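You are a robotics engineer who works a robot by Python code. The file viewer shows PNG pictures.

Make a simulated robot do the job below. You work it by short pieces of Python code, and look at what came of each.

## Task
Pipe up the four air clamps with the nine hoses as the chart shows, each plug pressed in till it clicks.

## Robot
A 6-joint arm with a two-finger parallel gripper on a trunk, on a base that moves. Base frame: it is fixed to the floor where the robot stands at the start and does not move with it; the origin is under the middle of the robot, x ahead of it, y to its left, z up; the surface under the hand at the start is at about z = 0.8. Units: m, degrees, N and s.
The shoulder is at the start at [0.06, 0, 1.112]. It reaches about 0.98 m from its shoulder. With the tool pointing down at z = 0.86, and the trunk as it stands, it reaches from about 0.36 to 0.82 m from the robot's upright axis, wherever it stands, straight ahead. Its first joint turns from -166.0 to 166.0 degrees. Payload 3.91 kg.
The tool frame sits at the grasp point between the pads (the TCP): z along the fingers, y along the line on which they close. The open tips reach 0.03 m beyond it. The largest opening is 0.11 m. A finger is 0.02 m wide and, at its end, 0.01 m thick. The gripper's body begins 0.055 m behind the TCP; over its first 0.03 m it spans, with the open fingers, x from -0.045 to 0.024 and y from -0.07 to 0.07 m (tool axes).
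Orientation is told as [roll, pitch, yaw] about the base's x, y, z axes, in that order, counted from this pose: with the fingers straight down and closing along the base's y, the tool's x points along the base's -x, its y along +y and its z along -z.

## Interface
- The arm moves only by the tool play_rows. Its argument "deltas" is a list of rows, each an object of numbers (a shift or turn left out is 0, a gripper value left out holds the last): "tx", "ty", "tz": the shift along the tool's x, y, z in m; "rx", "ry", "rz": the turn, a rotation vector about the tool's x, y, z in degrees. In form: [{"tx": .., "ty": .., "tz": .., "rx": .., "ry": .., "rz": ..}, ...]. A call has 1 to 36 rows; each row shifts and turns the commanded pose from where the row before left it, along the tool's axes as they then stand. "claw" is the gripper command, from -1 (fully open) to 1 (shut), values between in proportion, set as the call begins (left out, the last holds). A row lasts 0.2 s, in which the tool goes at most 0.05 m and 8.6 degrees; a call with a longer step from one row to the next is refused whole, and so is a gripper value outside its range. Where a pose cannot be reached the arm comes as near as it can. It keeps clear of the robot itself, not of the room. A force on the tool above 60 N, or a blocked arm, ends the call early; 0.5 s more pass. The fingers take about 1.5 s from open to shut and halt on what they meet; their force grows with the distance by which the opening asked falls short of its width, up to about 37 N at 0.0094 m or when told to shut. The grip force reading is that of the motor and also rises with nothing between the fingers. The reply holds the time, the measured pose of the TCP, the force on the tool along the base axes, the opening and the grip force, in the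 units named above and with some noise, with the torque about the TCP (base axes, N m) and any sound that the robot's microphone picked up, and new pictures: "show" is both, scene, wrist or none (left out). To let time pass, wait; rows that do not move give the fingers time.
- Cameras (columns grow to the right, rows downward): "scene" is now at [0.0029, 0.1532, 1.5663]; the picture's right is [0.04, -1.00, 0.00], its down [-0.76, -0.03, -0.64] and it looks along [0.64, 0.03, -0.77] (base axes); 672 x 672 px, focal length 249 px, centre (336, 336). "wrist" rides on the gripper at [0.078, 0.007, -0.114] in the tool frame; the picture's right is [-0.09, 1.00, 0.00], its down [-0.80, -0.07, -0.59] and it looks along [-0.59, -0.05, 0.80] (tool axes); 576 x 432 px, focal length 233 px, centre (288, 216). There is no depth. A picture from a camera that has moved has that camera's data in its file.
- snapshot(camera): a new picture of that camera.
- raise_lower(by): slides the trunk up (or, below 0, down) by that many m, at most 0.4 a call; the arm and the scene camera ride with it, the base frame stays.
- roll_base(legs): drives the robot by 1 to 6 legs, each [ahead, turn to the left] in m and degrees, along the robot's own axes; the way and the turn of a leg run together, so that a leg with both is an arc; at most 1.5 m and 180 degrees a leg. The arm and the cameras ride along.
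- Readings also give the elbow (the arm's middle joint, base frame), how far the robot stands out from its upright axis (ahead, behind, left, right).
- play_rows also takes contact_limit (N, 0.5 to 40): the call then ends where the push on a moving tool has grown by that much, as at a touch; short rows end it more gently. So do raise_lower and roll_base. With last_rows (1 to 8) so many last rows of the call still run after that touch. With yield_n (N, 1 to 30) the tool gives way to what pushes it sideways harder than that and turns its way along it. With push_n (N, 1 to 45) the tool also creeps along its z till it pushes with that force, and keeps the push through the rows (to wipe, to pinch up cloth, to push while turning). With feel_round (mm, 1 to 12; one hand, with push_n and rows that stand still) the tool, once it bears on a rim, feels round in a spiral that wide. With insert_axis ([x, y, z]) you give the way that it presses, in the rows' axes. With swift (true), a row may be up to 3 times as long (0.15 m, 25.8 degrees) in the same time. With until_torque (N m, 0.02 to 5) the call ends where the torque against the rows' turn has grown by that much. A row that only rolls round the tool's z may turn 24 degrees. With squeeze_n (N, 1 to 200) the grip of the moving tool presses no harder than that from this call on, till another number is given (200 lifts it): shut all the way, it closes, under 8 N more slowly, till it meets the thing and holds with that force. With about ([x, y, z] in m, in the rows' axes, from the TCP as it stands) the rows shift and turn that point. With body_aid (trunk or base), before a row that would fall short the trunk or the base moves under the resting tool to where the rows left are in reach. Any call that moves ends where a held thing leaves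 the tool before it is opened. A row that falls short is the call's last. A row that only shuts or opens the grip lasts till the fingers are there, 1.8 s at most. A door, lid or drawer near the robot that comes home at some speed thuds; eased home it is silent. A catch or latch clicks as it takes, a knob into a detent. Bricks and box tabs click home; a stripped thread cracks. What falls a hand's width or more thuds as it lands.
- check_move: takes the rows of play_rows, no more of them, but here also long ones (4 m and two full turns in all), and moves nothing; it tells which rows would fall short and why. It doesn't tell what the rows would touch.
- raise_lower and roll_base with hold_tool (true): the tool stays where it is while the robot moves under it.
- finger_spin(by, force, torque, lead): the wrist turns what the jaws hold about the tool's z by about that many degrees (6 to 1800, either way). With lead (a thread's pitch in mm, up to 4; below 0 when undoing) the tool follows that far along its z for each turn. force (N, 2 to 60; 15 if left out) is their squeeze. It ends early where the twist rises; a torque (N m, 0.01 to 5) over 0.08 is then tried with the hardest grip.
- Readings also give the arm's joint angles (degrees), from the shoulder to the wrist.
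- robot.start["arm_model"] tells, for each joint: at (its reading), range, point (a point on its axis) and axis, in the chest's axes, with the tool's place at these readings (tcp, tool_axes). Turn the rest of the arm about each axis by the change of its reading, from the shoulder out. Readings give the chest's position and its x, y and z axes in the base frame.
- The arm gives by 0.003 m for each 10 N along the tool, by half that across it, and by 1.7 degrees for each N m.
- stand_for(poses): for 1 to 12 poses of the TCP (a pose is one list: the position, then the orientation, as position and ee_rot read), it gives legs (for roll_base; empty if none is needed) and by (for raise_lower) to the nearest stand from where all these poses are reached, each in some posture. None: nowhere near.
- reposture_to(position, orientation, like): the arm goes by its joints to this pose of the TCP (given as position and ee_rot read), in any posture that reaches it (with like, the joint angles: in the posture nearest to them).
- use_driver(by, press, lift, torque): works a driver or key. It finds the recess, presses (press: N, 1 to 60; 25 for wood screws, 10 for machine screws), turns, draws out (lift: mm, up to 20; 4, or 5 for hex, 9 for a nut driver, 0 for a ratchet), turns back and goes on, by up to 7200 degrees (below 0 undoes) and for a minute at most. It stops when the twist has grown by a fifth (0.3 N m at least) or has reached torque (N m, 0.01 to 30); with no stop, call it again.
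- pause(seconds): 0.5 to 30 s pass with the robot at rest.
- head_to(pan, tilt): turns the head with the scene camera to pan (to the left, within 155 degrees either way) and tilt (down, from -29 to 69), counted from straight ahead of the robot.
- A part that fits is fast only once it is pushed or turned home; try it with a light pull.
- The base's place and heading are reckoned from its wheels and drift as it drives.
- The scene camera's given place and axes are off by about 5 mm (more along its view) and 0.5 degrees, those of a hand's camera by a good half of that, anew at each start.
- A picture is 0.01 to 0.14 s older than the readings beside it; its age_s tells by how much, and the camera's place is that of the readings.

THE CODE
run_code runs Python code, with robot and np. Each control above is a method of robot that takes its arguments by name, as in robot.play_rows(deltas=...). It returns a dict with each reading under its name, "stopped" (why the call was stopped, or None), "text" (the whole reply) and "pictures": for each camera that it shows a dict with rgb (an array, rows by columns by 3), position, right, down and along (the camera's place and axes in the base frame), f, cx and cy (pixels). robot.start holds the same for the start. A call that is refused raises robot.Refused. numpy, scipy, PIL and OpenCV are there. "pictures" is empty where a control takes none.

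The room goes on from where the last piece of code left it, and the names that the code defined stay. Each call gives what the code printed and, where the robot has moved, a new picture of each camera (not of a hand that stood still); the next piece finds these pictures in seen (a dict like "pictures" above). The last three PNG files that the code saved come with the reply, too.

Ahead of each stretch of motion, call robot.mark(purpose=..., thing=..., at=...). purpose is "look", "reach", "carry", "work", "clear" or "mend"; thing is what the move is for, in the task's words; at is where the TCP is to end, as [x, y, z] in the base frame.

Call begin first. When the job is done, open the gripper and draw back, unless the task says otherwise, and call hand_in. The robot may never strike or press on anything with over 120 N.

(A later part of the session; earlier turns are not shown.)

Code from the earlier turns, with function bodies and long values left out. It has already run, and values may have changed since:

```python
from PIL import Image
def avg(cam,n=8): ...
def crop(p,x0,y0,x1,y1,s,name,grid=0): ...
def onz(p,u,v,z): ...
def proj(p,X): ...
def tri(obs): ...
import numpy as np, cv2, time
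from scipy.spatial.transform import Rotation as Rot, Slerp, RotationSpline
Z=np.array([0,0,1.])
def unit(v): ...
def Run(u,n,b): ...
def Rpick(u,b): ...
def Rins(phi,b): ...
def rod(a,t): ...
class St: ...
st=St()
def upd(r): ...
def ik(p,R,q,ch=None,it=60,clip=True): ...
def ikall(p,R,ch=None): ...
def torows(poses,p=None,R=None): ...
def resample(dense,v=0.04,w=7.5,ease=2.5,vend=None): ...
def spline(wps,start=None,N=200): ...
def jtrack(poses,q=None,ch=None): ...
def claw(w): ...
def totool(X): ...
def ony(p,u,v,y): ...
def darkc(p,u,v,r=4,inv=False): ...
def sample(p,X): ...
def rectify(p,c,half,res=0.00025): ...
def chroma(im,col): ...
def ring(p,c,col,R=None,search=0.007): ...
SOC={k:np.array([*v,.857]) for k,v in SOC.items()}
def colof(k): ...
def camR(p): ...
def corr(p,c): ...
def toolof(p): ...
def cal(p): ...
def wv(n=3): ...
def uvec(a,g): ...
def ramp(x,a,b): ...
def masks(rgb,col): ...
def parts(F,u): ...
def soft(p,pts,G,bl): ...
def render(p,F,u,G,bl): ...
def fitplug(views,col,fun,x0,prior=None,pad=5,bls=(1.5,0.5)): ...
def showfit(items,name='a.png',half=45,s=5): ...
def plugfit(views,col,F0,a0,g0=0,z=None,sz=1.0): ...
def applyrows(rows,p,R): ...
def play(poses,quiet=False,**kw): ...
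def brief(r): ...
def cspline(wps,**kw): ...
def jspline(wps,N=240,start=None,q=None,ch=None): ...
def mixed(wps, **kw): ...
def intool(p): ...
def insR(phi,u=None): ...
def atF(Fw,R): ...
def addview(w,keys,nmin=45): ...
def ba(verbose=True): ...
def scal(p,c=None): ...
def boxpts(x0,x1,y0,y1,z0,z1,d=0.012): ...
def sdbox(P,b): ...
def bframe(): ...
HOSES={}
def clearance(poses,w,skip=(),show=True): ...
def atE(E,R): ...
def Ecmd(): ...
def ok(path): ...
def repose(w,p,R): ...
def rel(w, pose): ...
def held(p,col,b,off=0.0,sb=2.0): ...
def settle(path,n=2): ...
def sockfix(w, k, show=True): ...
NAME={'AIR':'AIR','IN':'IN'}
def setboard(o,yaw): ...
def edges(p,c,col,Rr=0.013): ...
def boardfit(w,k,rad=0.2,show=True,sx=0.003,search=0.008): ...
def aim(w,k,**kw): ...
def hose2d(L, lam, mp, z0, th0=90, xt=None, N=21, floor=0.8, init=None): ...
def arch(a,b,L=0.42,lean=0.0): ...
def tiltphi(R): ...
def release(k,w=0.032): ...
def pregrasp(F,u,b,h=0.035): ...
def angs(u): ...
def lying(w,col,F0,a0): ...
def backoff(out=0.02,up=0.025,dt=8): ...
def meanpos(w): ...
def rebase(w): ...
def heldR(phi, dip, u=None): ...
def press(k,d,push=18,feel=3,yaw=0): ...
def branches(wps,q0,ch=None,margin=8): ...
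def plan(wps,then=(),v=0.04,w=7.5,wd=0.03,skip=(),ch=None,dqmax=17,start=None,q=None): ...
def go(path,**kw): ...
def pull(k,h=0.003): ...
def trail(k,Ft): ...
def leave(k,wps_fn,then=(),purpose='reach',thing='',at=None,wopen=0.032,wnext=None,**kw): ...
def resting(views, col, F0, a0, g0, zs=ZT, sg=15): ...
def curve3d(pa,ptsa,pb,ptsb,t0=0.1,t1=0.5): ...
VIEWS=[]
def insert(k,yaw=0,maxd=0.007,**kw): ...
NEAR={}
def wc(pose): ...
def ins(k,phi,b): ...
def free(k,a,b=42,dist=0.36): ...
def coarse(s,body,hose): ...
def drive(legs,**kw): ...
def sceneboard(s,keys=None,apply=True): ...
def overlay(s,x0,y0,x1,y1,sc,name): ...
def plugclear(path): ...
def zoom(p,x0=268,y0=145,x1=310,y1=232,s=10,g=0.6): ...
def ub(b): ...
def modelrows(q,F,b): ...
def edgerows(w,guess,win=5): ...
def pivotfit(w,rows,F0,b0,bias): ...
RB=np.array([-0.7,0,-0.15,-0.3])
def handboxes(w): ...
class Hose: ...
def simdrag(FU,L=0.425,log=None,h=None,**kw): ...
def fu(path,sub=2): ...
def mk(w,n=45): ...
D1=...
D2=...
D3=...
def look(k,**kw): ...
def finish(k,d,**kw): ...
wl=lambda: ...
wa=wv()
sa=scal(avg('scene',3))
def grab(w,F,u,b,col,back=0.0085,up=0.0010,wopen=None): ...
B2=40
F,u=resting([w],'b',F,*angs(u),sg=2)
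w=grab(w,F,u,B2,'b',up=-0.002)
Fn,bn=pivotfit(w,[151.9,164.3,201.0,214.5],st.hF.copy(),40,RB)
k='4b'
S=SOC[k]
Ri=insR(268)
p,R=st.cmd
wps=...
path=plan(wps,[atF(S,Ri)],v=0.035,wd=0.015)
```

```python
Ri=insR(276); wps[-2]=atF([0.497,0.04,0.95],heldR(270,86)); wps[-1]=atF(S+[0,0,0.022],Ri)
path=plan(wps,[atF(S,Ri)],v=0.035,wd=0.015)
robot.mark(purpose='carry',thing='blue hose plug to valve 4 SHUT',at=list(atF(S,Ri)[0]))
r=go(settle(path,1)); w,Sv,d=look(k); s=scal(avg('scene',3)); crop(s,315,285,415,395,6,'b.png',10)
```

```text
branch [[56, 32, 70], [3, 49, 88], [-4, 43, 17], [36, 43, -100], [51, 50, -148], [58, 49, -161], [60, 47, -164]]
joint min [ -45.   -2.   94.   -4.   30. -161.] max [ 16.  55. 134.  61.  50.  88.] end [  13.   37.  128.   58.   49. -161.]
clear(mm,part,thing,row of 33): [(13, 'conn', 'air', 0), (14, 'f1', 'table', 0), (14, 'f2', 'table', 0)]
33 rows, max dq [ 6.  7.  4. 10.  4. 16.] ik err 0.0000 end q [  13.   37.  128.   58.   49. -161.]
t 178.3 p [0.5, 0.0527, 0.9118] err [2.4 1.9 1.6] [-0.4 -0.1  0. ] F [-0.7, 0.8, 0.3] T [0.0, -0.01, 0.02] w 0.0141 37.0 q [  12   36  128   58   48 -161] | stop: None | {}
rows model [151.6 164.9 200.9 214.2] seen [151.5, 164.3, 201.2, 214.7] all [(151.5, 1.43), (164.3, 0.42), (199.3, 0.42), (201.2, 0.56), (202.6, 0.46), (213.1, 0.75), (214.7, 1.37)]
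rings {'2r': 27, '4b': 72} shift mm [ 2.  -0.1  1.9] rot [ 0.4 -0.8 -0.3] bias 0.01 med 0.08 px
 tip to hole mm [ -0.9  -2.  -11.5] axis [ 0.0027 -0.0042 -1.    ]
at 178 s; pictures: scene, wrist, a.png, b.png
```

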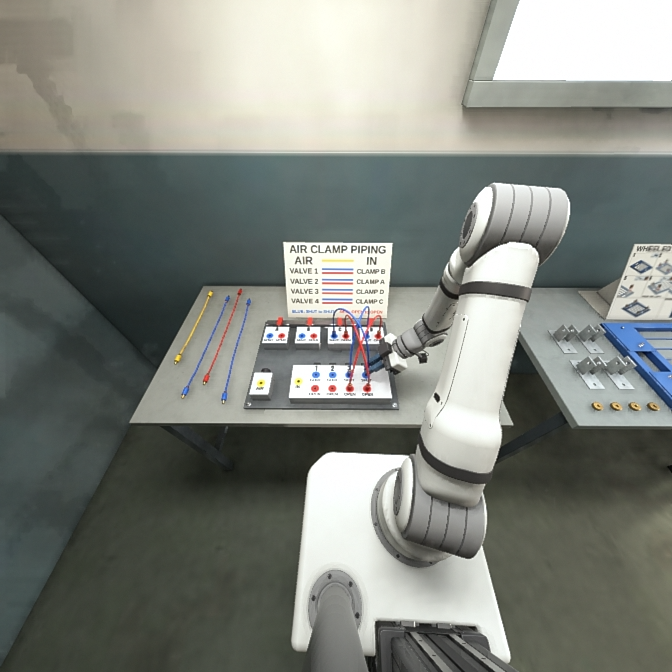

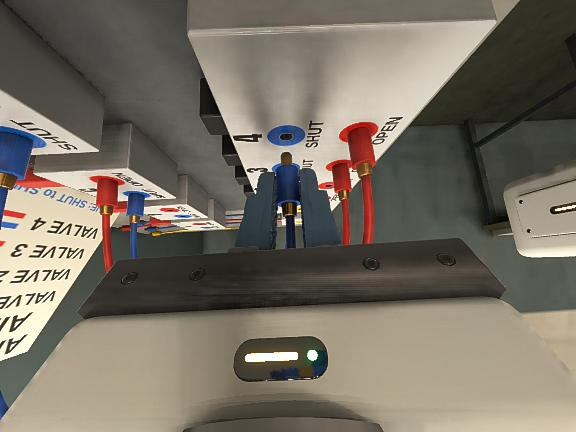

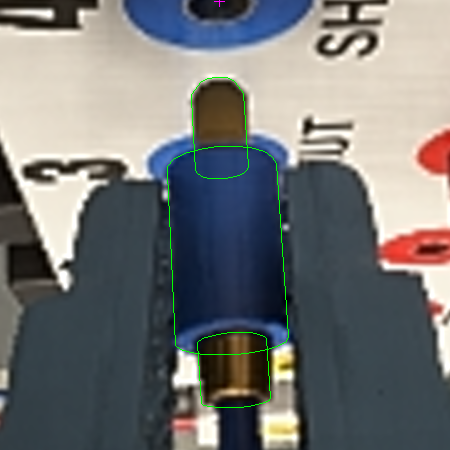

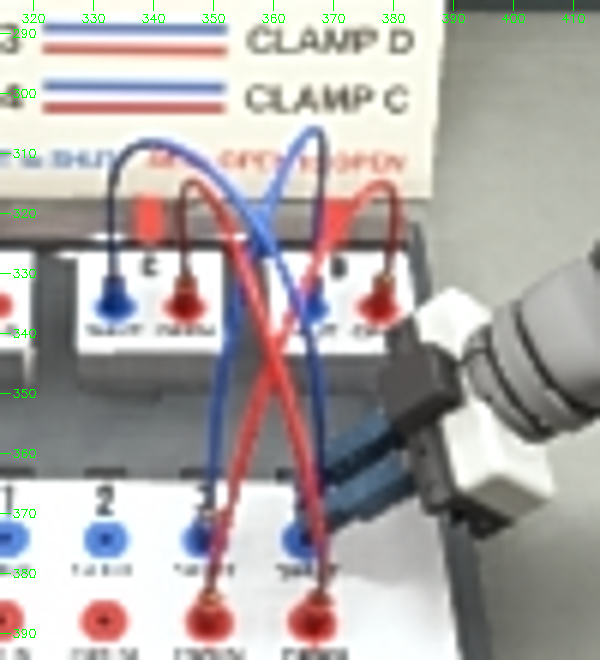

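```python
r=finish(k,d,feel=4); w=wv(); showfit([(w,w['tp']+w['tR']@st.hF,w['tR']@st.hu,[])],half=45,s=4)
```

```text
press: t 186.9 heard None went [-0.0002, -0.001, -0.0047] F [-0.5, -1.2, 0.1] q [  13.   40.  128.   61.   49. -165.] | stopped in row 10: it sank and bears again, or is held from two sides; the commanded pose is now the measured one
 turned [ 1.9 -0.1 -0.3] F over face mm [ 0.1 -1.   5. ]
NO SNAP
at 187 s; pictures: scene, wrist, a.png
```

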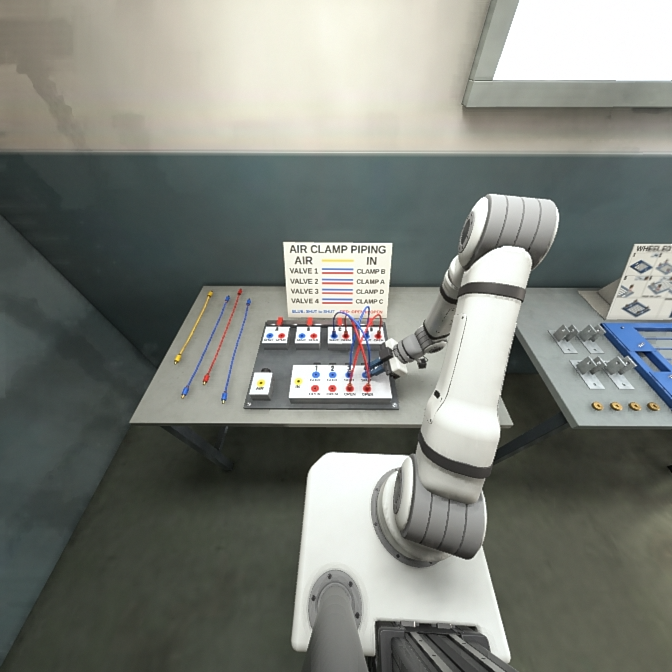

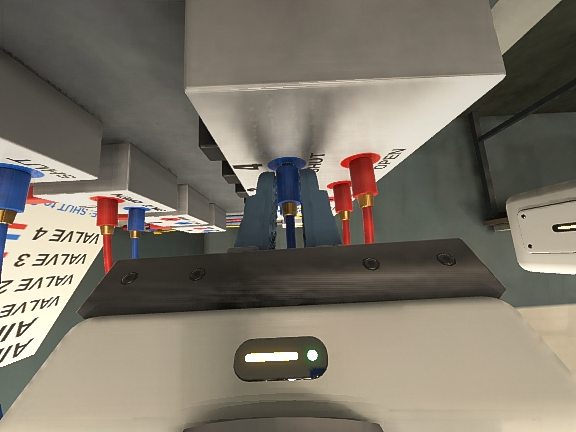

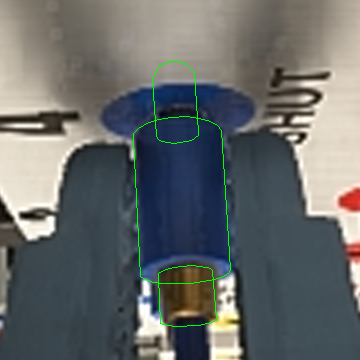

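```python
w=wv(8); print([(float(a),b) for a,b in edgerows(w,None) if b>0.2]); Sv=boardfit(w,'4b',rad=0.25); Fw=w['tp']+w['tR']@st.hF; print(Fw-Sv,w['tR']@st.hu)
Image.fromarray(np.hstack([zoom(VIEWS[-1][1],260,140,318,228,8),zoom(w,260,140,318,228,8)])).save('a.png')
```

```text
[(156.6, 1.07), (161.2, 0.41), (162.6, 0.55), (164.9, 0.4), (199.3, 0.41), (201.2, 0.43), (202.5, 0.34), (213.0, 0.67), (214.7, 1.23)]
rings {'4b': 43} shift mm [2.  0.4 2. ] rot [ 0.1 -0.3  0. ] bias 0.01 med 0.08 px
[0.0002 0.0005 0.0032] [-0.0009  0.0332 -0.9994]
at 187 s; pictures: a.png
```

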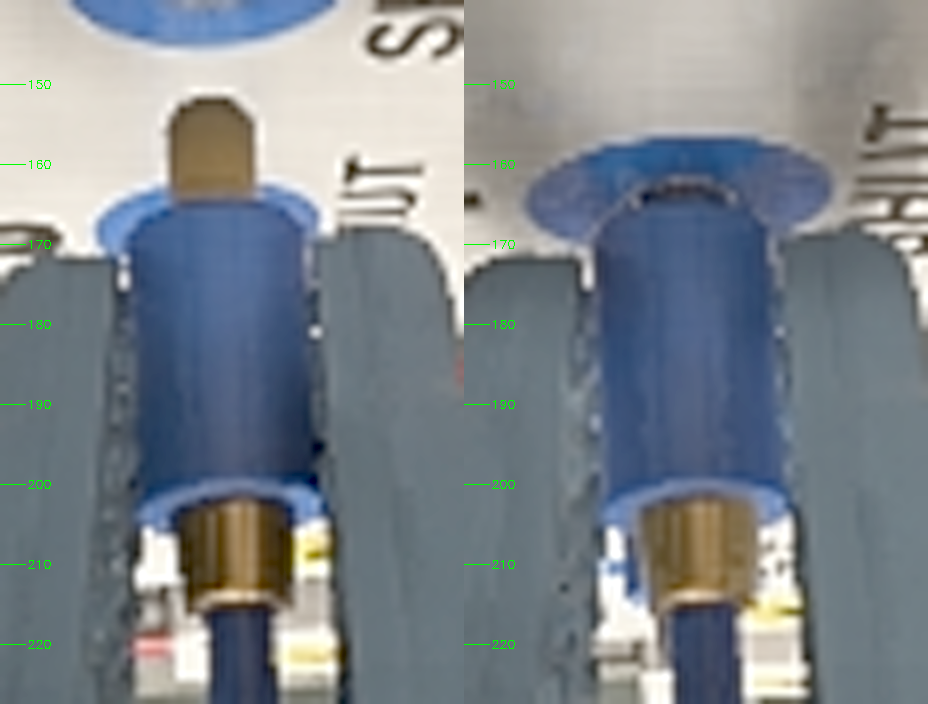

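```python
def repress(k,push=28):
    robot.mark(purpose='work',thing='press the plug home in '+NAME[k],at=[float(a) for a in st.p-[0,0,0.003]]); R=st.R.copy(); p=st.p.copy()
    r=upd(robot.play_rows(deltas=[{}]*10,push_n=push,feel_round=1,insert_axis=[float(a) for a in R.T@(-Z)])); st.cmd=(st.p.copy(),st.R.copy())
    print('press: t',r['clock'],'heard',r.get('heard'),'moved',np.round((st.p-p)*1e3,1),'F',r['contact_force'],r.get('mean force'),'q',np.round(st.q),'|',r['stopped'])
    print(' turned',np.round(Rot.from_matrix(st.R@R.T).as_rotvec(degrees=True),1),'F over face mm',np.round((st.p+st.R@st.hF-SOC[k])*1e3,1)); return r
r=repress(k)
if 'snap' in str(r.get('heard','')): pull(k)
w=wv(); showfit([(w,w['tp']+w['tR']@st.hF,w['tR']@st.hu,[])],half=45,s=4)
```

```text
press: t 201.4 heard snap moved [ 0.7 -1.2 -5.7] F [-3.3, -0.1, 0.8] [-0.12, 1.06, 7.71] q [  14.   42.  127.   61.   51. -167.] | stopped in row 10: it sank and bears again, or is held from two sides; the commanded pose is now the measured one
 turned [2.4 0.1 0.3] F over face mm [ 0.6 -0.9  0.1]
pull: rose 0.2 mm F [-2.98, -1.54, -8.4] None None
at 202 s; pictures: scene, wrist, a.png
```

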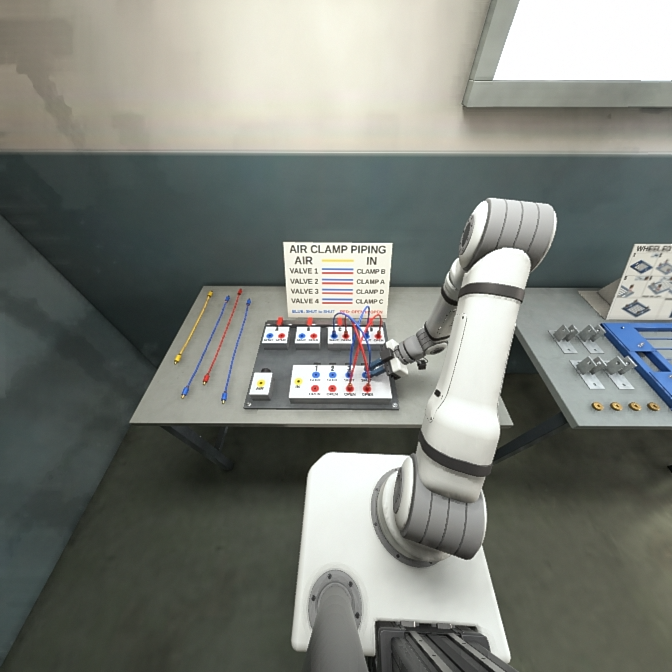

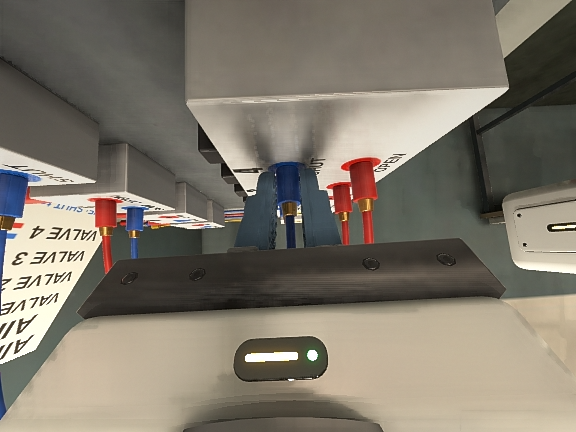

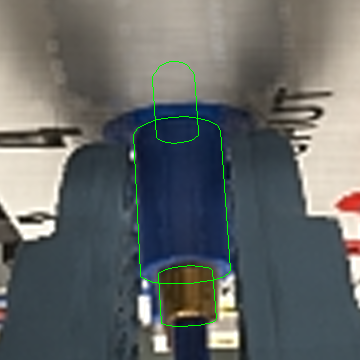

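```python
HOSES['4bC']=arch('4b','Cb')
_press=press
def finish(k,d,push=26,**kw):
    r=press(k,d,push=push,**kw)
    if 'snap' in str(r.get('heard','')): pull(k)
    else: print('NO SNAP')
    return r
Fg,ug=NEAR['R4']; B=37
wl=lambda:[backoff(0.025,0.025,7),atE([0.505,-0.07,0.94],Rins(262,22)),atE([0.51,-0.23,0.95],Rins(225,-12)),atE(Fg+[0.02,0.005,0.09],Run(uvec(188,12),Z,B)),pregrasp(Fg,ug,B)]
r=leave('4b',wl,[pregrasp(Fg,ug,B,0)],thing='near plug of the third red hose',at=pregrasp(Fg,ug,B,0)[0],wopen=0.03)
w=wv(); F,u=lying(w,'r',Fg,184); showfit([(w,F,u,[])],half=35,s=4)
```

```text
branch [[54, 48, -159], [34, 40, -134], [-17, 42, -57], [-25, 77, -26], [-27, 87, -21], [-27, 85, -20]]
joint min [  15.   23.   76.  -27.   40. -167.] max [ 31.  65. 129.  61.  87. -21.] end [ 31.  65.  76. -27.  87. -21.]
clear(mm,part,thing,row of 21): [(7, 'f1', '4b', 0), (8, 'f2', '4b', 0), (11, 'g1', '4b', 0), (12, 'f1', '4bC', 0), (12, 'f1', 'valve', 0), (12, 'f2', 'valve', 0), (12, 'g2', '4b', 0), (13, 'f2', '4bC', 0), (14, 'g1', '4r', 0)]
21 rows, max dq [ 3.  6.  6.  9.  7. 12.] ik err 0.0000 end q [ 31.  65.  76. -27.  87. -21.]
t 207.9 p [0.5073, -0.3396, 0.8579] err [ 0.5  0.6 -2.7] [ 0.4 -0.2  0. ] F [0.5, -0.5, 0.0] T [-0.02, 0.03, 0.02] w 0.0303 0.0 q [ 31  65  76 -27  87 -22] | stop: None | {}
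lying plug F [ 0.481  -0.3406  0.8075] az 181.9 err 0.104
at 208 s; pictures: scene, wrist, a.png
```

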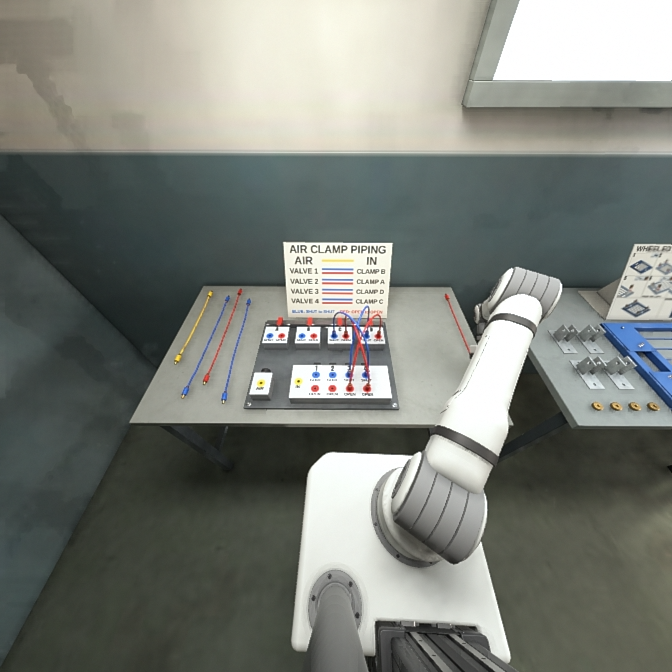

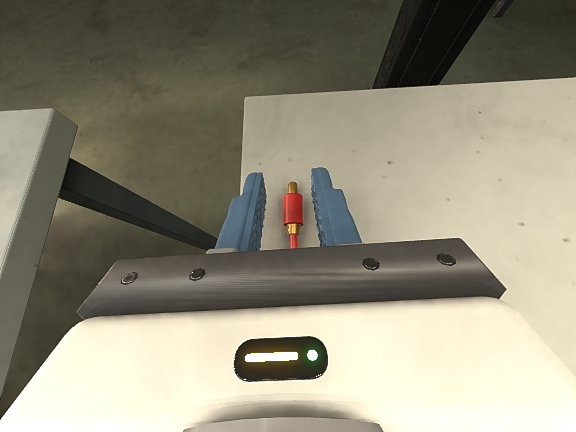

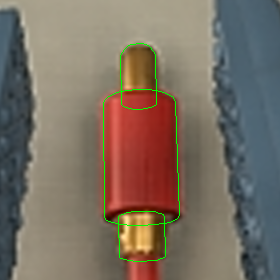

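```python
w=grab(w,F,u,B,'r',back=0.008)
k='Br'; S=SOC[k]; p,R=st.cmd
wps=[(p+[0,0.002,0.035],R),atF([0.49,-0.30,1.05],heldR(183,50)),atF([0.56,-0.17,1.28],heldR(183,72)),atF([0.59,0.10,1.34],heldR(192,75)),atF([0.58,0.32,1.29],heldR(240,76)),atF([0.60,0.37,1.16],heldR(280,78))]
then=[atF([0.60,0.37,1.05],heldR(283,78)),atF(S+[0,0,0.022],insR(-20))]
path=plan(wps,then,v=0.036,wd=0.015)
h=simdrag(fu([st.cmd]+path,1),log=4,L=0.415,lam=0.175,mp=0.4)
```

```text
down: F [-0.2, 0.0, -0.3] None E z 0.8091 of 0.8085
t 211.0 p [0.5132, -0.3377, 0.8269] err [1.1 0.8 0.3] [0.4 0.  0.1] F [-0.8, 0.0, 0.6] T [-0.01, -0.02, 0.01] w 0.0146 37.2 q [ 31  70  72 -26  87 -20] | stop: None | {'mean force': [0.23, -0.07, -0.2]}
held: ahead of tips 9.8 mm, x [1.8 0.  0.1 0.7] F [0.0052 0.0001 0.0383] err 0.129
rows [154.1 165.9 199.9 213.1] [(154.1, 0.89), (199.9, 1.1), (202.3, 1.31), (213.9, 0.42)]
branch [[-26, 89, -20], [-2, 56, -40], [10, 67, -32], [0, 70, 0], [13, 66, -33], [27, 66, -81], [31, 55, -92], [22, 88, -150]]
joint min [-30.  -4.  72. -26.  56. -81.] max [ 38.  70. 107.  27.  89.  -0.] end [-28.  25.  83.  27.  66. -81.]
clear(mm,part,thing,row of 39): [(12, 'f1', 'table', 0), (12, 'f2', 'table', 0)]
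39 rows, max dq [5. 7. 5. 4. 5. 9.] ik err 0.0000 end q [-28.  25.  83.  27.  66. -81.]
0 held [ 0.48 -0.34  0.81] free [ 0.958 -0.323  0.807] [ 2. -1.] top 0.81
4 held [ 0.48 -0.33  0.91] free [ 0.942 -0.323  0.806] [0. 6.] top 0.91
8 held [ 0.49 -0.31  0.99] free [ 0.879 -0.32   0.809] [-3. 35.] top 1.03
12 held [ 0.5  -0.28  1.12] free [ 0.705 -0.277  0.829] [-9. 84.] top 1.17
16 held [ 0.55 -0.21  1.24] free [ 0.734 -0.208  0.965] [-2. 86.] top 1.30
20 held [ 0.57 -0.09  1.31] free [ 0.764 -0.088  1.04 ] [-4. 85.] top 1.37
24 held [0.59 0.05 1.34] free [0.778 0.059 1.069] [-2. 85.] top 1.40
28 held [0.59 0.19 1.33] free [0.765 0.257 1.065] [13. 85.] top 1.40
32 held [0.58 0.31 1.3 ] free [0.699 0.457 1.031] [45. 85.] top 1.36
36 held [0.59 0.36 1.22] free [0.614 0.55  0.952] [80. 85.] top 1.28
39 held [0.6  0.37 1.16] free [0.57  0.557 0.898] [98. 85.] top 1.23
at 211 s; pictures: scene, wrist, a.png
```

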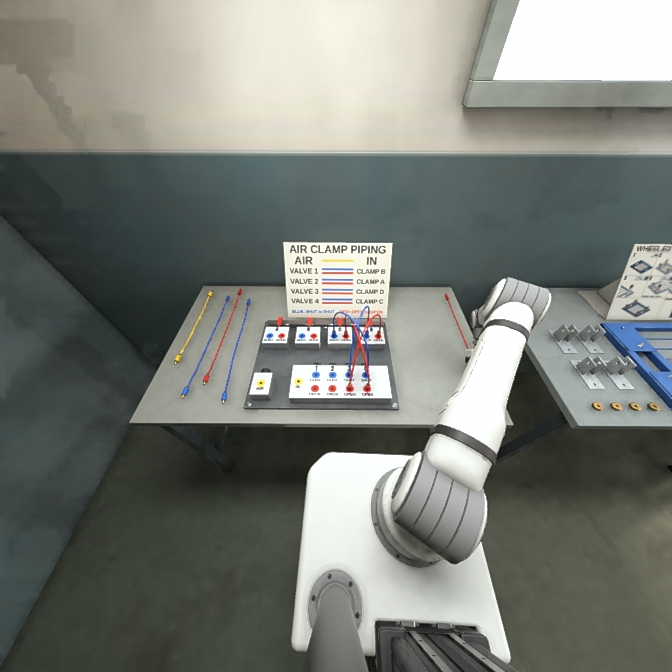

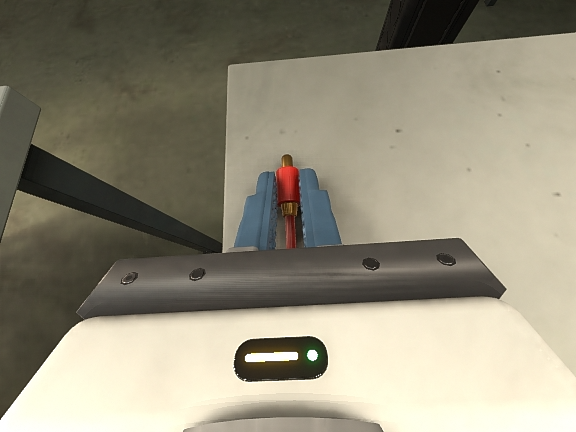

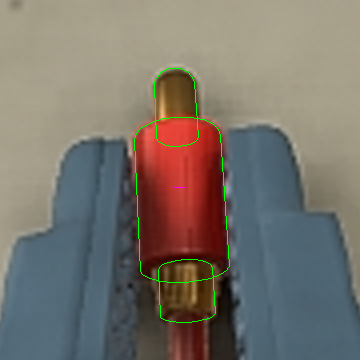

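```python
path=plan(wps,then,v=0.0405,w=8,wd=0.015); assert len(path)<=36
robot.mark(purpose='carry',thing='red hose plug to clamp B OPEN',at=list(atF(S,insR(-20))[0]))
r=go(path); w=wv(1); s=scal(avg('scene',1)); crop(s,180,250,330,410,5,'b.png',10)
```

```text
branch [[-26, 89, -20], [-2, 56, -40], [10, 67, -32], [0, 70, 0], [13, 66, -33], [27, 66, -81], [31, 55, -92], [22, 88, -150]]
joint min [-30.  -4.  72. -26.  56. -81.] max [ 38.  70. 107.  27.  89.  -0.] end [-28.  25.  83.  27.  66. -81.]
clear(mm,part,thing,row of 35): [(13, 'f1', 'table', 0), (13, 'f2', 'table', 0)]
35 rows, max dq [ 6.  7.  6.  4.  6. 10.] ik err 0.0000 end q [-28.  25.  83.  27.  66. -81.]
t 218.5 p [0.5987, 0.355, 1.2007] err [-3.5 -3.3  3.9] [0.6 0.  0.1] F [-1.0, 0.8, 0.1] T [-0.01, -0.02, 0.0] w 0.0146 37.2 q [-28  24  84  27  66 -82] | stop: None | {}
at 219 s; pictures: scene, wrist, b.png
```

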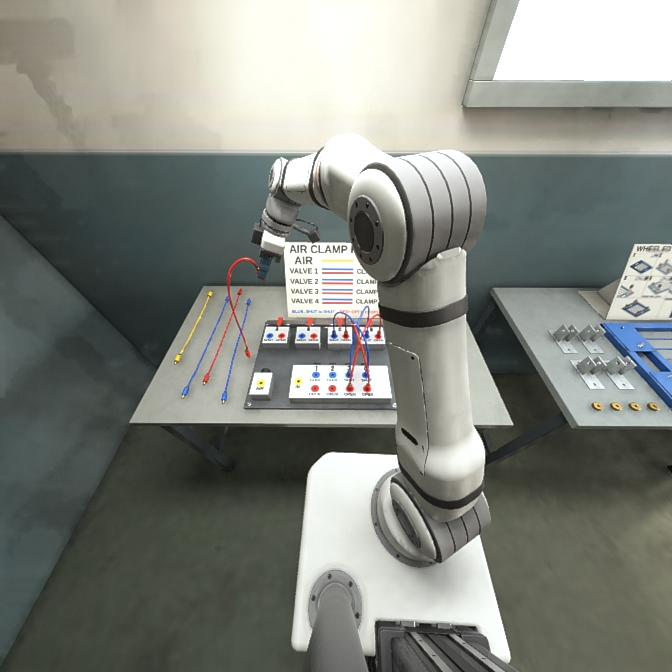

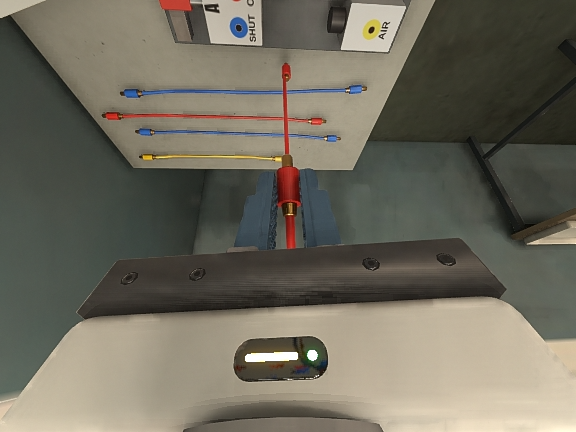

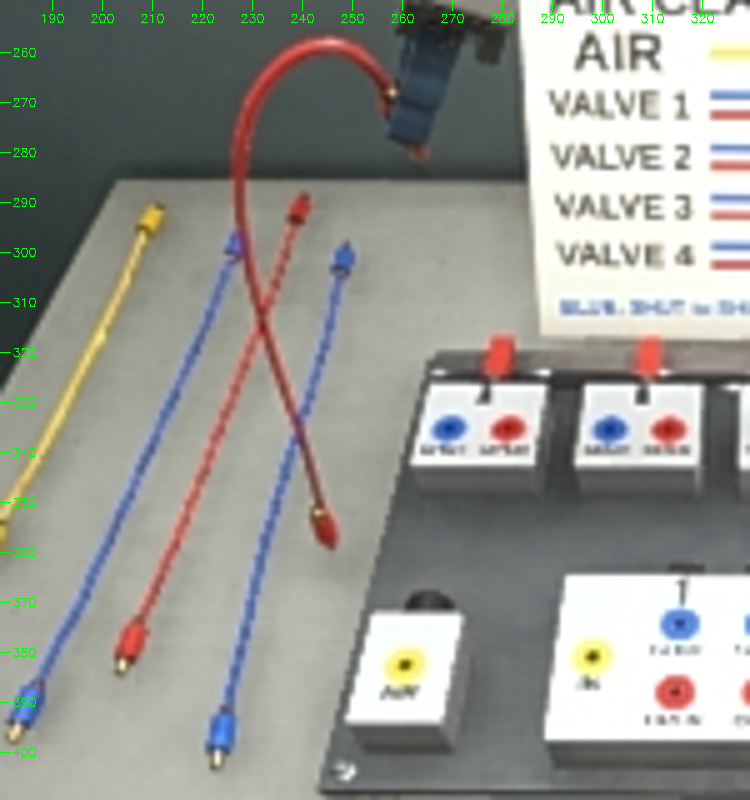

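```python
def findplug(p,col,uv,r=25):
    m=masks(p['rgb'],col)[0]; m=cv2.GaussianBlur(m,(0,0),1.8 if p['f']<240 else 1.2); U,V=int(uv[0]),int(uv[1]); sub=m[max(V-r,0):V+r,max(U-r,0):U+r]
    t=np.maximum(sub-0.8*sub.max(),0); yy,xx=np.mgrid[max(V-r,0):V+r,max(U-r,0):U+r]; return (t*xx).sum()/t.sum(),(t*yy).sum()/t.sum()
for i in range(5):
    w=wv(1); s=scal(avg('scene',1)); a=findplug(w,'r',(286,70),30); b=findplug(s,'r',(244,355),18); print(np.round(a,1),np.round(b,1),tri([(w,*a),(s,*b)])); time.sleep(0.3)
Fh_=w['tp']+w['tR']@st.hF; print('held',Fh_)
for lam in(0.13,0.14,0.15,0.16):
    h=Hose(Fh_,w['tR']@st.hu,L=0.415,lam=lam,mp=0.4); [h.step(Fh_,w['tR']@st.hu) for i in range(25)]; print(lam,h.P[-2]-0.012*h.T[-2],h.P[:,2].max(),proj(s,h.P)[:,1].min(),proj(s,h.P)[:,0].min())
```

```text
[265.6  65.3] [248.5 346.1] (array([0.613 , 0.4906, 0.8365]), [0.0031, 0.0031])
[292.4  70.2] [248.8 356. ] (array([0.5648, 0.4811, 0.8472]), [0.0042, 0.0042])
[282.   62.2] [250.8 351.3] (array([0.5846, 0.4753, 0.8451]), [0.0004, 0.0004])
[279.5  65.2] [250.4 351.2] (array([0.5881, 0.4801, 0.8424]), [0.0015, 0.0015])
[279.5  65.3] [250.3 351.2] (array([0.5882, 0.4801, 0.8425]), [0.0015, 0.0015])
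held [0.5977 0.3681 1.1639]
0.13 [0.5786 0.4815 0.8524] 1.2161637471097624 260.7100646690599 225.13515120488316
0.14 [0.5762 0.4962 0.8651] 1.2201620856980475 259.4209793112541 221.02563084188637
0.15 [0.5736 0.5117 0.8785] 1.2234590795452767 258.1923003650848 216.89641487831165
0.16 [0.5708 0.5279 0.8925] 1.2261762561110132 257.16329291393083 212.4839216509199
at 223 s; pictures: none, as the robot has not moved
```

```python
_H=Hose
class Hose(_H):
    def __init__(s,F,u,L=0.42,lam=0.135,mp=0.4,mu=0.6,k0=2,**kw):
        s._k0=k0; s._f=True; _H.__init__(s,F,u,L=L,lam=lam,mp=mp,mu=mu,**kw)
    def step(s,F,u):
        if s._f: s.kb[0]*=s._k0/2; s.kb[-2]*=s._k0/2; s._f=False
        _H.step(s,F,u)
uh_=w['tR']@st.hu
D4=mk([[.437,.493,.8075,183,0],[.435,.495,.84,183,0],[.385,.5,1.0,192,45],[.41,.41,1.07,230,66],[.56,.28,1.02,285,78],[.65,.2,.94,335,88],[.66,.18,.857,344,90]],55)
print('seen hang (0.588,0.480,0.8425) row 258 col 227.3 | (0.773,-0.123) -45 27 | (0.741,-0.092) -29 20 | (0.750,-0.131) -47 20 | (0.50,0.518) 104 17')
for lam,mp,mu,k0 in[(0.14,0.8,0.5,2),(0.16,1.5,0.5,2),(0.13,0.6,0.5,20),(0.13,0.6,0.2,20),(0.15,1.2,0.3,20)]:
    kw=dict(L=0.42,lam=lam,mp=mp,mu=mu,k0=k0); h=Hose(Fh_+[0,0,.1],uh_,**kw); [h.step(Fh_+[0,0,max(0,.1-i*.01)],uh_) for i in range(25)]
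    print(lam,mp,mu,k0,np.round(h.P[-2]-0.012*h.T[-2],3),np.round(proj(s,h.P).min(0),1),[(np.round(h.free()[0][:2],3).tolist(),np.round(h.free()[1]).tolist()) for h in[simdrag(D,**kw) for D in(D1,D2,D3,D4)]])
```

```text
seen hang (0.588,0.480,0.8425) row 258 col 227.3 | (0.773,-0.123) -45 27 | (0.741,-0.092) -29 20 | (0.750,-0.131) -47 20 | (0.50,0.518) 104 17
0.14 0.8 0.5 2 [0.581 0.468 0.837] [228.6 261. ] [([0.796, -0.129], [-40.0, 8.0]), ([0.77, -0.089], [-32.0, 8.0]), ([0.745, -0.196], [-41.0, 8.0]), ([0.684, 0.505], [49.0, 24.0])]
0.16 1.5 0.5 2 [0.581 0.465 0.836] [229. 261.] [([0.795, -0.128], [-40.0, 10.0]), ([0.769, -0.089], [-32.0, 10.0]), ([0.743, -0.196], [-41.0, 10.0]), ([0.684, 0.504], [49.0, 24.0])]
0.13 0.6 0.5 20 [0.581 0.465 0.854] [228.5 257.9] [([0.779, -0.122], [-41.0, 9.0]), ([0.749, -0.091], [-34.0, 9.0]), ([0.729, -0.189], [-42.0, 10.0]), ([0.657, 0.505], [56.0, 13.0])]
0.13 0.6 0.2 20 [0.581 0.465 0.854] [228.5 257.9] [([0.774, -0.117], [-40.0, 9.0]), ([0.74, -0.093], [-35.0, 9.0]), ([0.728, -0.179], [-41.0, 9.0]), ([0.644, 0.51], [63.0, 6.0])]
0.15 1.2 0.3 20 [0.582 0.461 0.851] [229.6 258.3] [([0.772, -0.118], [-41.0, 14.0]), ([0.741, -0.091], [-35.0, 15.0]), ([0.724, -0.184], [-42.0, 14.0]), ([0.649, 0.506], [67.0, 38.0])]
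at 223 s; pictures: none, as the robot has not moved
```

```python
HP=dict(L=0.42,lam=0.15,mp=0.9,mu=0.35,k0=20)
rebase(w); Ri=insR(-22)
wps=[atF([0.62,0.46,1.165],heldR(280,72)),atF([0.628,0.42,1.09],heldR(280,76)),atF([0.64,0.355,1.0],heldR(288,82)),atF([0.655,0.29,0.93],heldR(320,88)),atF(S+[0,0,0.022],Ri)]
path=plan(wps,[atF(S,Ri)],v=0.03,wd=0.015); plugclear(path)
F0_,u0_=fu([st.cmd])[0]; h=Hose(F0_+[0,0,.1],u0_,**HP); [h.step(F0_+[0,0,max(0,.1-i*.01)],u0_) for i in range(20)]
h=simdrag(fu([st.cmd]+path+[atF(S,Ri)]),log=4,h=h)
```

```text
branch [[18, 73, -67], [25, 61, -79], [36, 57, -105], [30, 78, -135], [23, 87, -149], [23, 85, -150]]
joint min [ -37.   24.   61.   18.   57. -149.] max [-17.  64.  86.  36.  87. -67.] end [ -17.   64.   61.   23.   87. -149.]
clear(mm,part,thing,row of 19): []
19 rows, max dq [3. 4. 7. 3. 6. 8.] ik err 0.0000 end q [ -17.   64.   61.   23.   87. -149.]
3bD 0.196; 3rD 0.239; 4rC 0.120; 4bC 0.076; 
0 held [0.6  0.37 1.16] free [0.578 0.474 0.85 ] [100.  90.] top 1.23
4 held [0.6  0.4  1.16] free [0.589 0.503 0.848] [106.  90.] top 1.23
8 held [0.62 0.45 1.16] free [0.598 0.561 0.846] [109.  90.] top 1.22
12 held [0.63 0.44 1.12] free [0.604 0.554 0.814] [-72.  90.] top 1.18
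16 held [0.63 0.41 1.07] free [0.604 0.556 0.813] [-87.  85.] top 1.15
20 held [0.64 0.37 1.03] free [0.605 0.556 0.813] [-107.   85.] top 1.11
24 held [0.64 0.34 0.98] free [0.598 0.551 0.81 ] [33. 51.] top 1.08
28 held [0.65 0.31 0.95] free [0.598 0.548 0.808] [48. 37.] top 1.05
32 held [0.66 0.28 0.92] free [0.598 0.547 0.807] [56. 31.] top 1.02
36 held [0.66 0.26 0.89] free [0.599 0.547 0.807] [60. 25.] top 0.99
40 held [0.66 0.26 0.86] free [0.598 0.547 0.806] [59. 20.] top 0.97
at 223 s; pictures: none, as the robot has not moved
```

```python
def hang(F0_,u0_,**kw):
    h=Hose(F0_+[0,0,.1],u0_,**kw); [h.step(F0_+[0,0,max(0,.1-i*.01)],u0_) for i in range(20)]; return h
wps=[atF([0.59,0.49,1.155],heldR(280,68)),atF([0.605,0.43,1.10],heldR(278,70)),atF([0.632,0.335,1.01],heldR(284,80)),atF([0.653,0.278,0.93],heldR(320,88)),atF(S+[0,0,0.022],Ri)]
path=plan(wps,[atF(S,Ri)],v=0.03,wd=0.015); plugclear(path)
h=simdrag(fu([st.cmd]+path+[atF(S,Ri)]),log=5,h=hang(F0_,u0_,**HP))
```

```text
branch [[14, 74, -61], [18, 62, -69], [34, 54, -102], [30, 77, -136], [23, 87, -149], [23, 85, -150]]
joint min [ -42.   24.   61.   14.   54. -149.] max [-16.  64.  91.  34.  87. -61.] end [ -17.   64.   61.   23.   87. -149.]
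clear(mm,part,thing,row of 22): []
22 rows, max dq [3. 4. 6. 4. 5. 9.] ik err 0.0000 end q [ -17.   64.   61.   23.   87. -149.]
3bD 0.196; 3rD 0.239; 4rC 0.120; 4bC 0.076; 
0 held [0.6  0.37 1.16] free [0.578 0.474 0.85 ] [100.  90.] top 1.23
5 held [0.59 0.41 1.16] free [0.58  0.517 0.846] [99. 90.] top 1.22
10 held [0.59 0.48 1.16] free [0.572 0.588 0.837] [99. 90.] top 1.22
15 held [0.6  0.45 1.12] free [0.575 0.587 0.814] [116.  88.] top 1.18
20 held [0.61 0.4  1.07] free [0.576 0.586 0.813] [126.  82.] top 1.14
25 held [0.63 0.35 1.03] free [0.577 0.584 0.812] [114.  70.] top 1.11
30 held [0.64 0.31 0.98] free [0.573 0.581 0.81 ] [76. 49.] top 1.07
35 held [0.65 0.29 0.95] free [0.574 0.579 0.808] [82. 38.] top 1.04
40 held [0.66 0.26 0.9 ] free [0.574 0.579 0.807] [86. 29.] top 1.00
45 held [0.66 0.26 0.87] free [0.574 0.579 0.807] [84. 24.] top 0.98
46 held [0.66 0.26 0.86] free [0.573 0.579 0.806] [81. 22.] top 0.97
at 223 s; pictures: none, as the robot has not moved
```

```python
wps[0]=atF([0.59,0.505,1.155],heldR(280,68)); wps[1]=atF([0.605,0.445,1.10],heldR(278,70)); wps[2]=atF([0.632,0.345,1.01],heldR(284,80))
path=plan(wps,[atF(S,Ri)],v=0.03,wd=0.015)
r=go(settle(path,1)); w,Sv,d=look(k); s=scal(avg('scene',3)); crop(s,200,300,330,405,6,'b.png',10)
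```

```text
branch [[14, 75, -60], [17, 63, -68], [34, 54, -101], [30, 77, -136], [23, 87, -149], [23, 85, -150]]
joint min [ -43.   24.   58.   14.   54. -149.] max [-16.  64.  90.  34.  87. -60.] end [ -17.   64.   61.   23.   87. -149.]
clear(mm,part,thing,row of 22): []
22 rows, max dq [3. 4. 7. 4. 5. 9.] ik err 0.0000 end q [ -17.   64.   61.   23.   87. -149.]
t 227.4 p [0.6766, 0.2513, 0.9114] err [ 1.1  2.2 -1.1] [ 0.4  0.  -0.1] F [-0.3, 0.2, -0.5] T [-0.02, -0.02, 0.01] w 0.0146 37.1 q [ -17   64   61   23   87 -149] | stop: None | {}
rows model [154.1 165.9 199.9 213.1] seen [153.7, 153.7, 199.7, 213.1] all [(152.1, 0.66), (153.7, 1.1), (199.7, 1.35), (201.6, 1.33), (203.2, 0.33), (213.1, 1.54), (214.9, 1.59)]
rings {'1b': 70, '2b': 54, 'Ab': 69, 'Ar': 70, 'Bb': 72, 'Br': 68} shift mm [-0.2  4.5  1.6] rot [ 1.3  0.1 -2. ] bias -0.10 med 0.13 px
 tip to hole mm [-0.2 -2.3 -9.2] axis [-0.0025  0.0051 -1.    ]
at 227 s; pictures: scene, wrist, a.png, b.png
```

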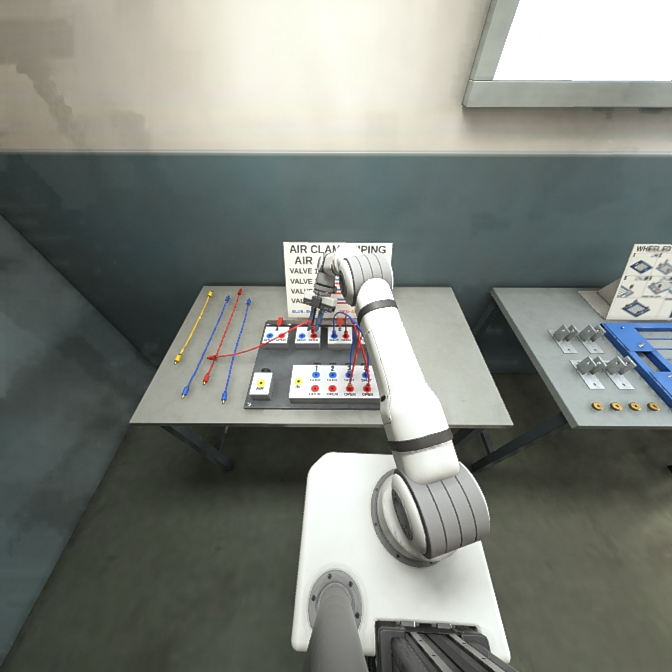

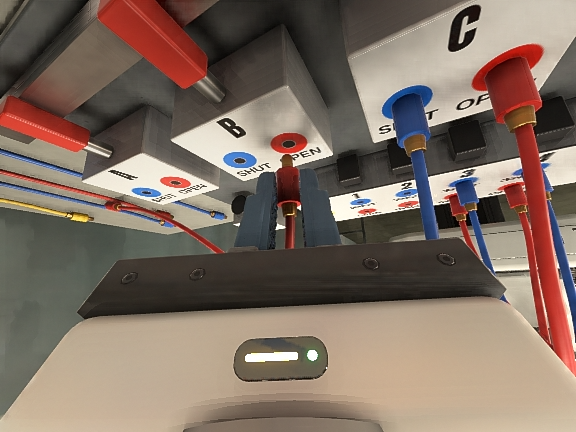

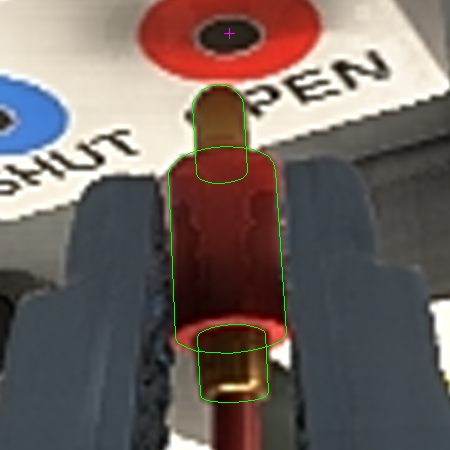

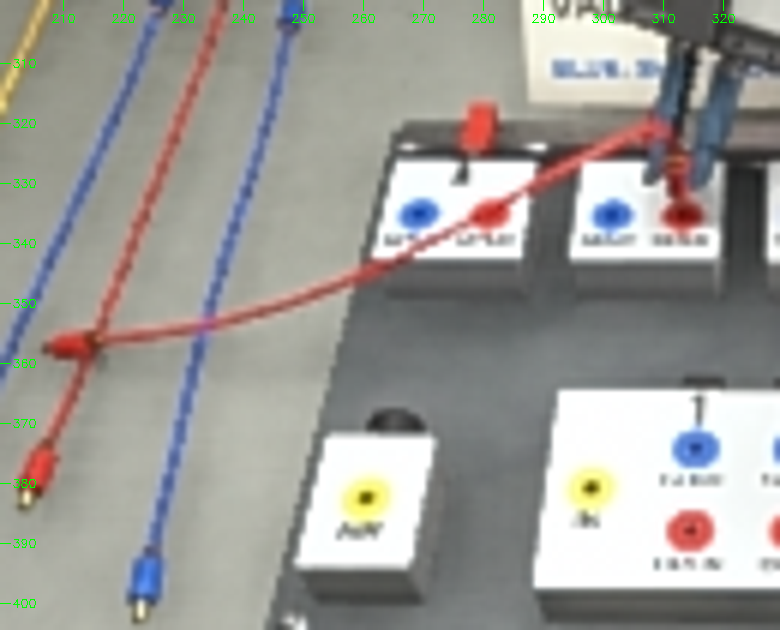

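```python
r=finish(k,d); s=scal(avg('scene',4)); crop(s,190,335,250,385,12,'b.png',5)
Fg=onz(s,209.3,357.3,.8075); print(Fg)
for b in(40,45): 
    for g in(5,12): print(b,g,np.round(ikall(*pregrasp(Fg,uvec(93,g),b,0))).tolist())
```

```text
press: t 234.3 heard snap went [-0.0017, 0.0003, -0.0127] F [-3.6, -0.6, 2.3] q [ -16.   67.   58.   24.   88. -150.] | stopped in row 10: it sank and bears again, or is held from two sides; the commanded pose is now the measured one
 turned [1.5 2.2 0.1] F over face mm [-1.9  1.6 -1.3]
pull: rose 0.0 mm F [-4.87, -0.67, -4.11] None None
[0.5789 0.6391 0.8075]
40 5 [[-45.0, 68.0, 70.0, -102.0, -33.0, -114.0], [-45.0, 68.0, 70.0, 78.0, 33.0, 66.0]]
40 12 [[-46.0, 68.0, 67.0, -120.0, -31.0, -96.0], [-46.0, 68.0, 67.0, 60.0, 31.0, 84.0]]
45 5 [[-46.0, 68.0, 68.0, -115.0, -31.0, -101.0], [-46.0, 68.0, 68.0, 65.0, 31.0, 79.0]]
45 12 [[-47.0, 68.0, 64.0, -133.0, -32.0, -83.0], [-47.0, 68.0, 64.0, 47.0, 32.0, 97.0]]
at 235 s; pictures: scene, wrist, b.png
```

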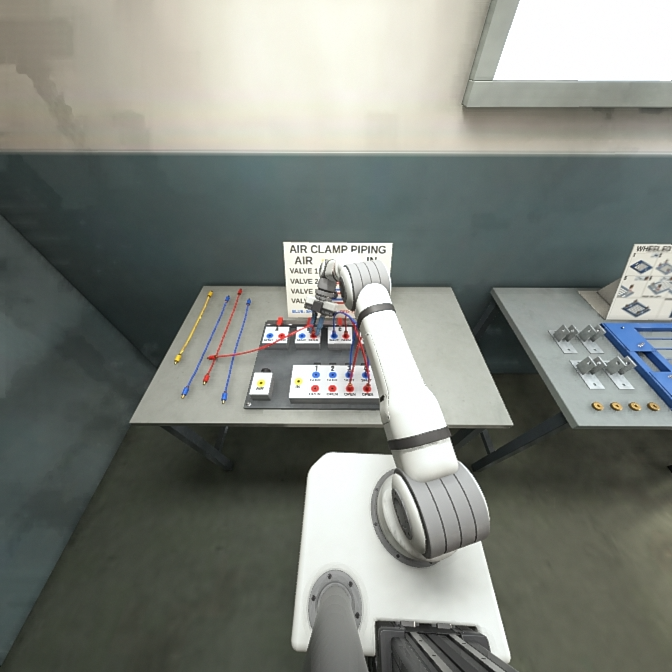

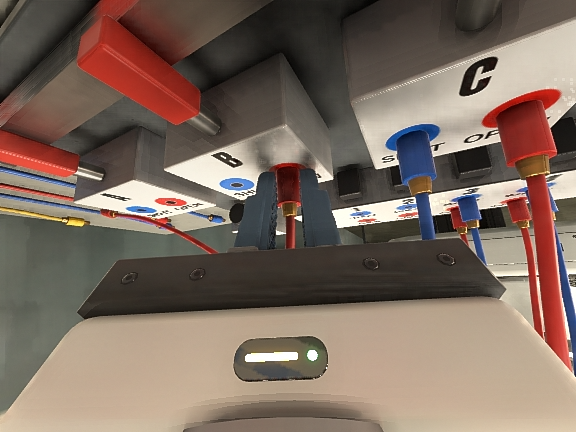

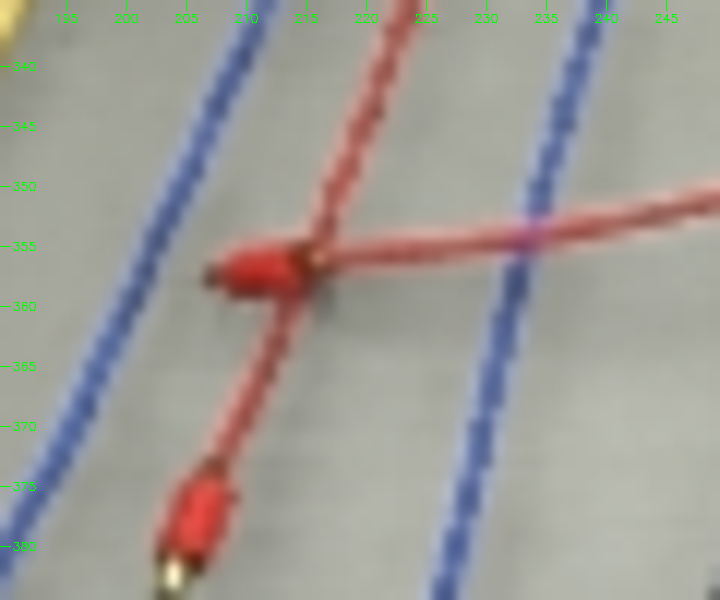

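```python
ug=uvec(88,19); B2=43; HOSES['BrF']=trail('Br',Fg)
wl=lambda:[backoff(0.022,0.025,8),atE([0.705,0.31,0.99],Rins(-50,14)),atE([0.66,0.46,1.0],Rins(190,-6)),atE(Fg+[0.005,-0.025,0.09],Run(uvec(100,24),Z,B2))]
r=leave('Br',wl,[pregrasp(Fg,ug,B2,0)],thing='free plug of the third red hose',at=pregrasp(Fg,ug,B2,0)[0],wopen=0.028)
wa=wv(); sa=scal(avg('scene',3)); print(proj(wa,Fg)); F,u=resting([wa],'r',Fg,88,19,sg=30); showfit([(wa,F,u,[])],half=30,s=7)
```

```text
branch [[20, 83, -149], [14, 69, -113], [3, 81, 29], [25, 48, 113], [34, 32, 114]]
joint min [ -48.   49.   45.    3.   48. -150.] max [-16.  67.  68.  25.  87. 113.] end [-48.  62.  59.  25.  48. 113.]
clear(mm,part,thing,row of 37): [(6, 'f1', 'Br', 0), (7, 'f2', 'Br', 0), (9, 'f1', 'B', 0), (9, 'g1', 'Br', 0), (9, 'g2', 'Br', 0), (10, 'f2', 'B', 0), (12, 'f1', 'BrF', 0), (12, 'f2', 'BrF', 0), (14, 'g1', 'BrF', 0), (14, 'g2', 'BrF', 0)]
37 rows, max dq [1. 5. 3. 3. 5. 9.] ik err 0.0000 end q [-48.  62.  59.  25.  48. 113.]
t 244.4 p [0.5893, 0.6036, 0.9241] err [ 3.4  1.  -1. ] [-0.  -0.4 -0.2] F [0.5, -0.3, 0.9] T [-0.03, -0.01, -0.01] w 0.0278 0.0 q [-48  62  58  24  48 113] | stop: None | {}
[287.2179 150.5396]
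resting plug F [0.5727 0.6399 0.8072] az 89.8 dip 15.7 err 0.161
at 244 s; pictures: scene, wrist, a.png
```

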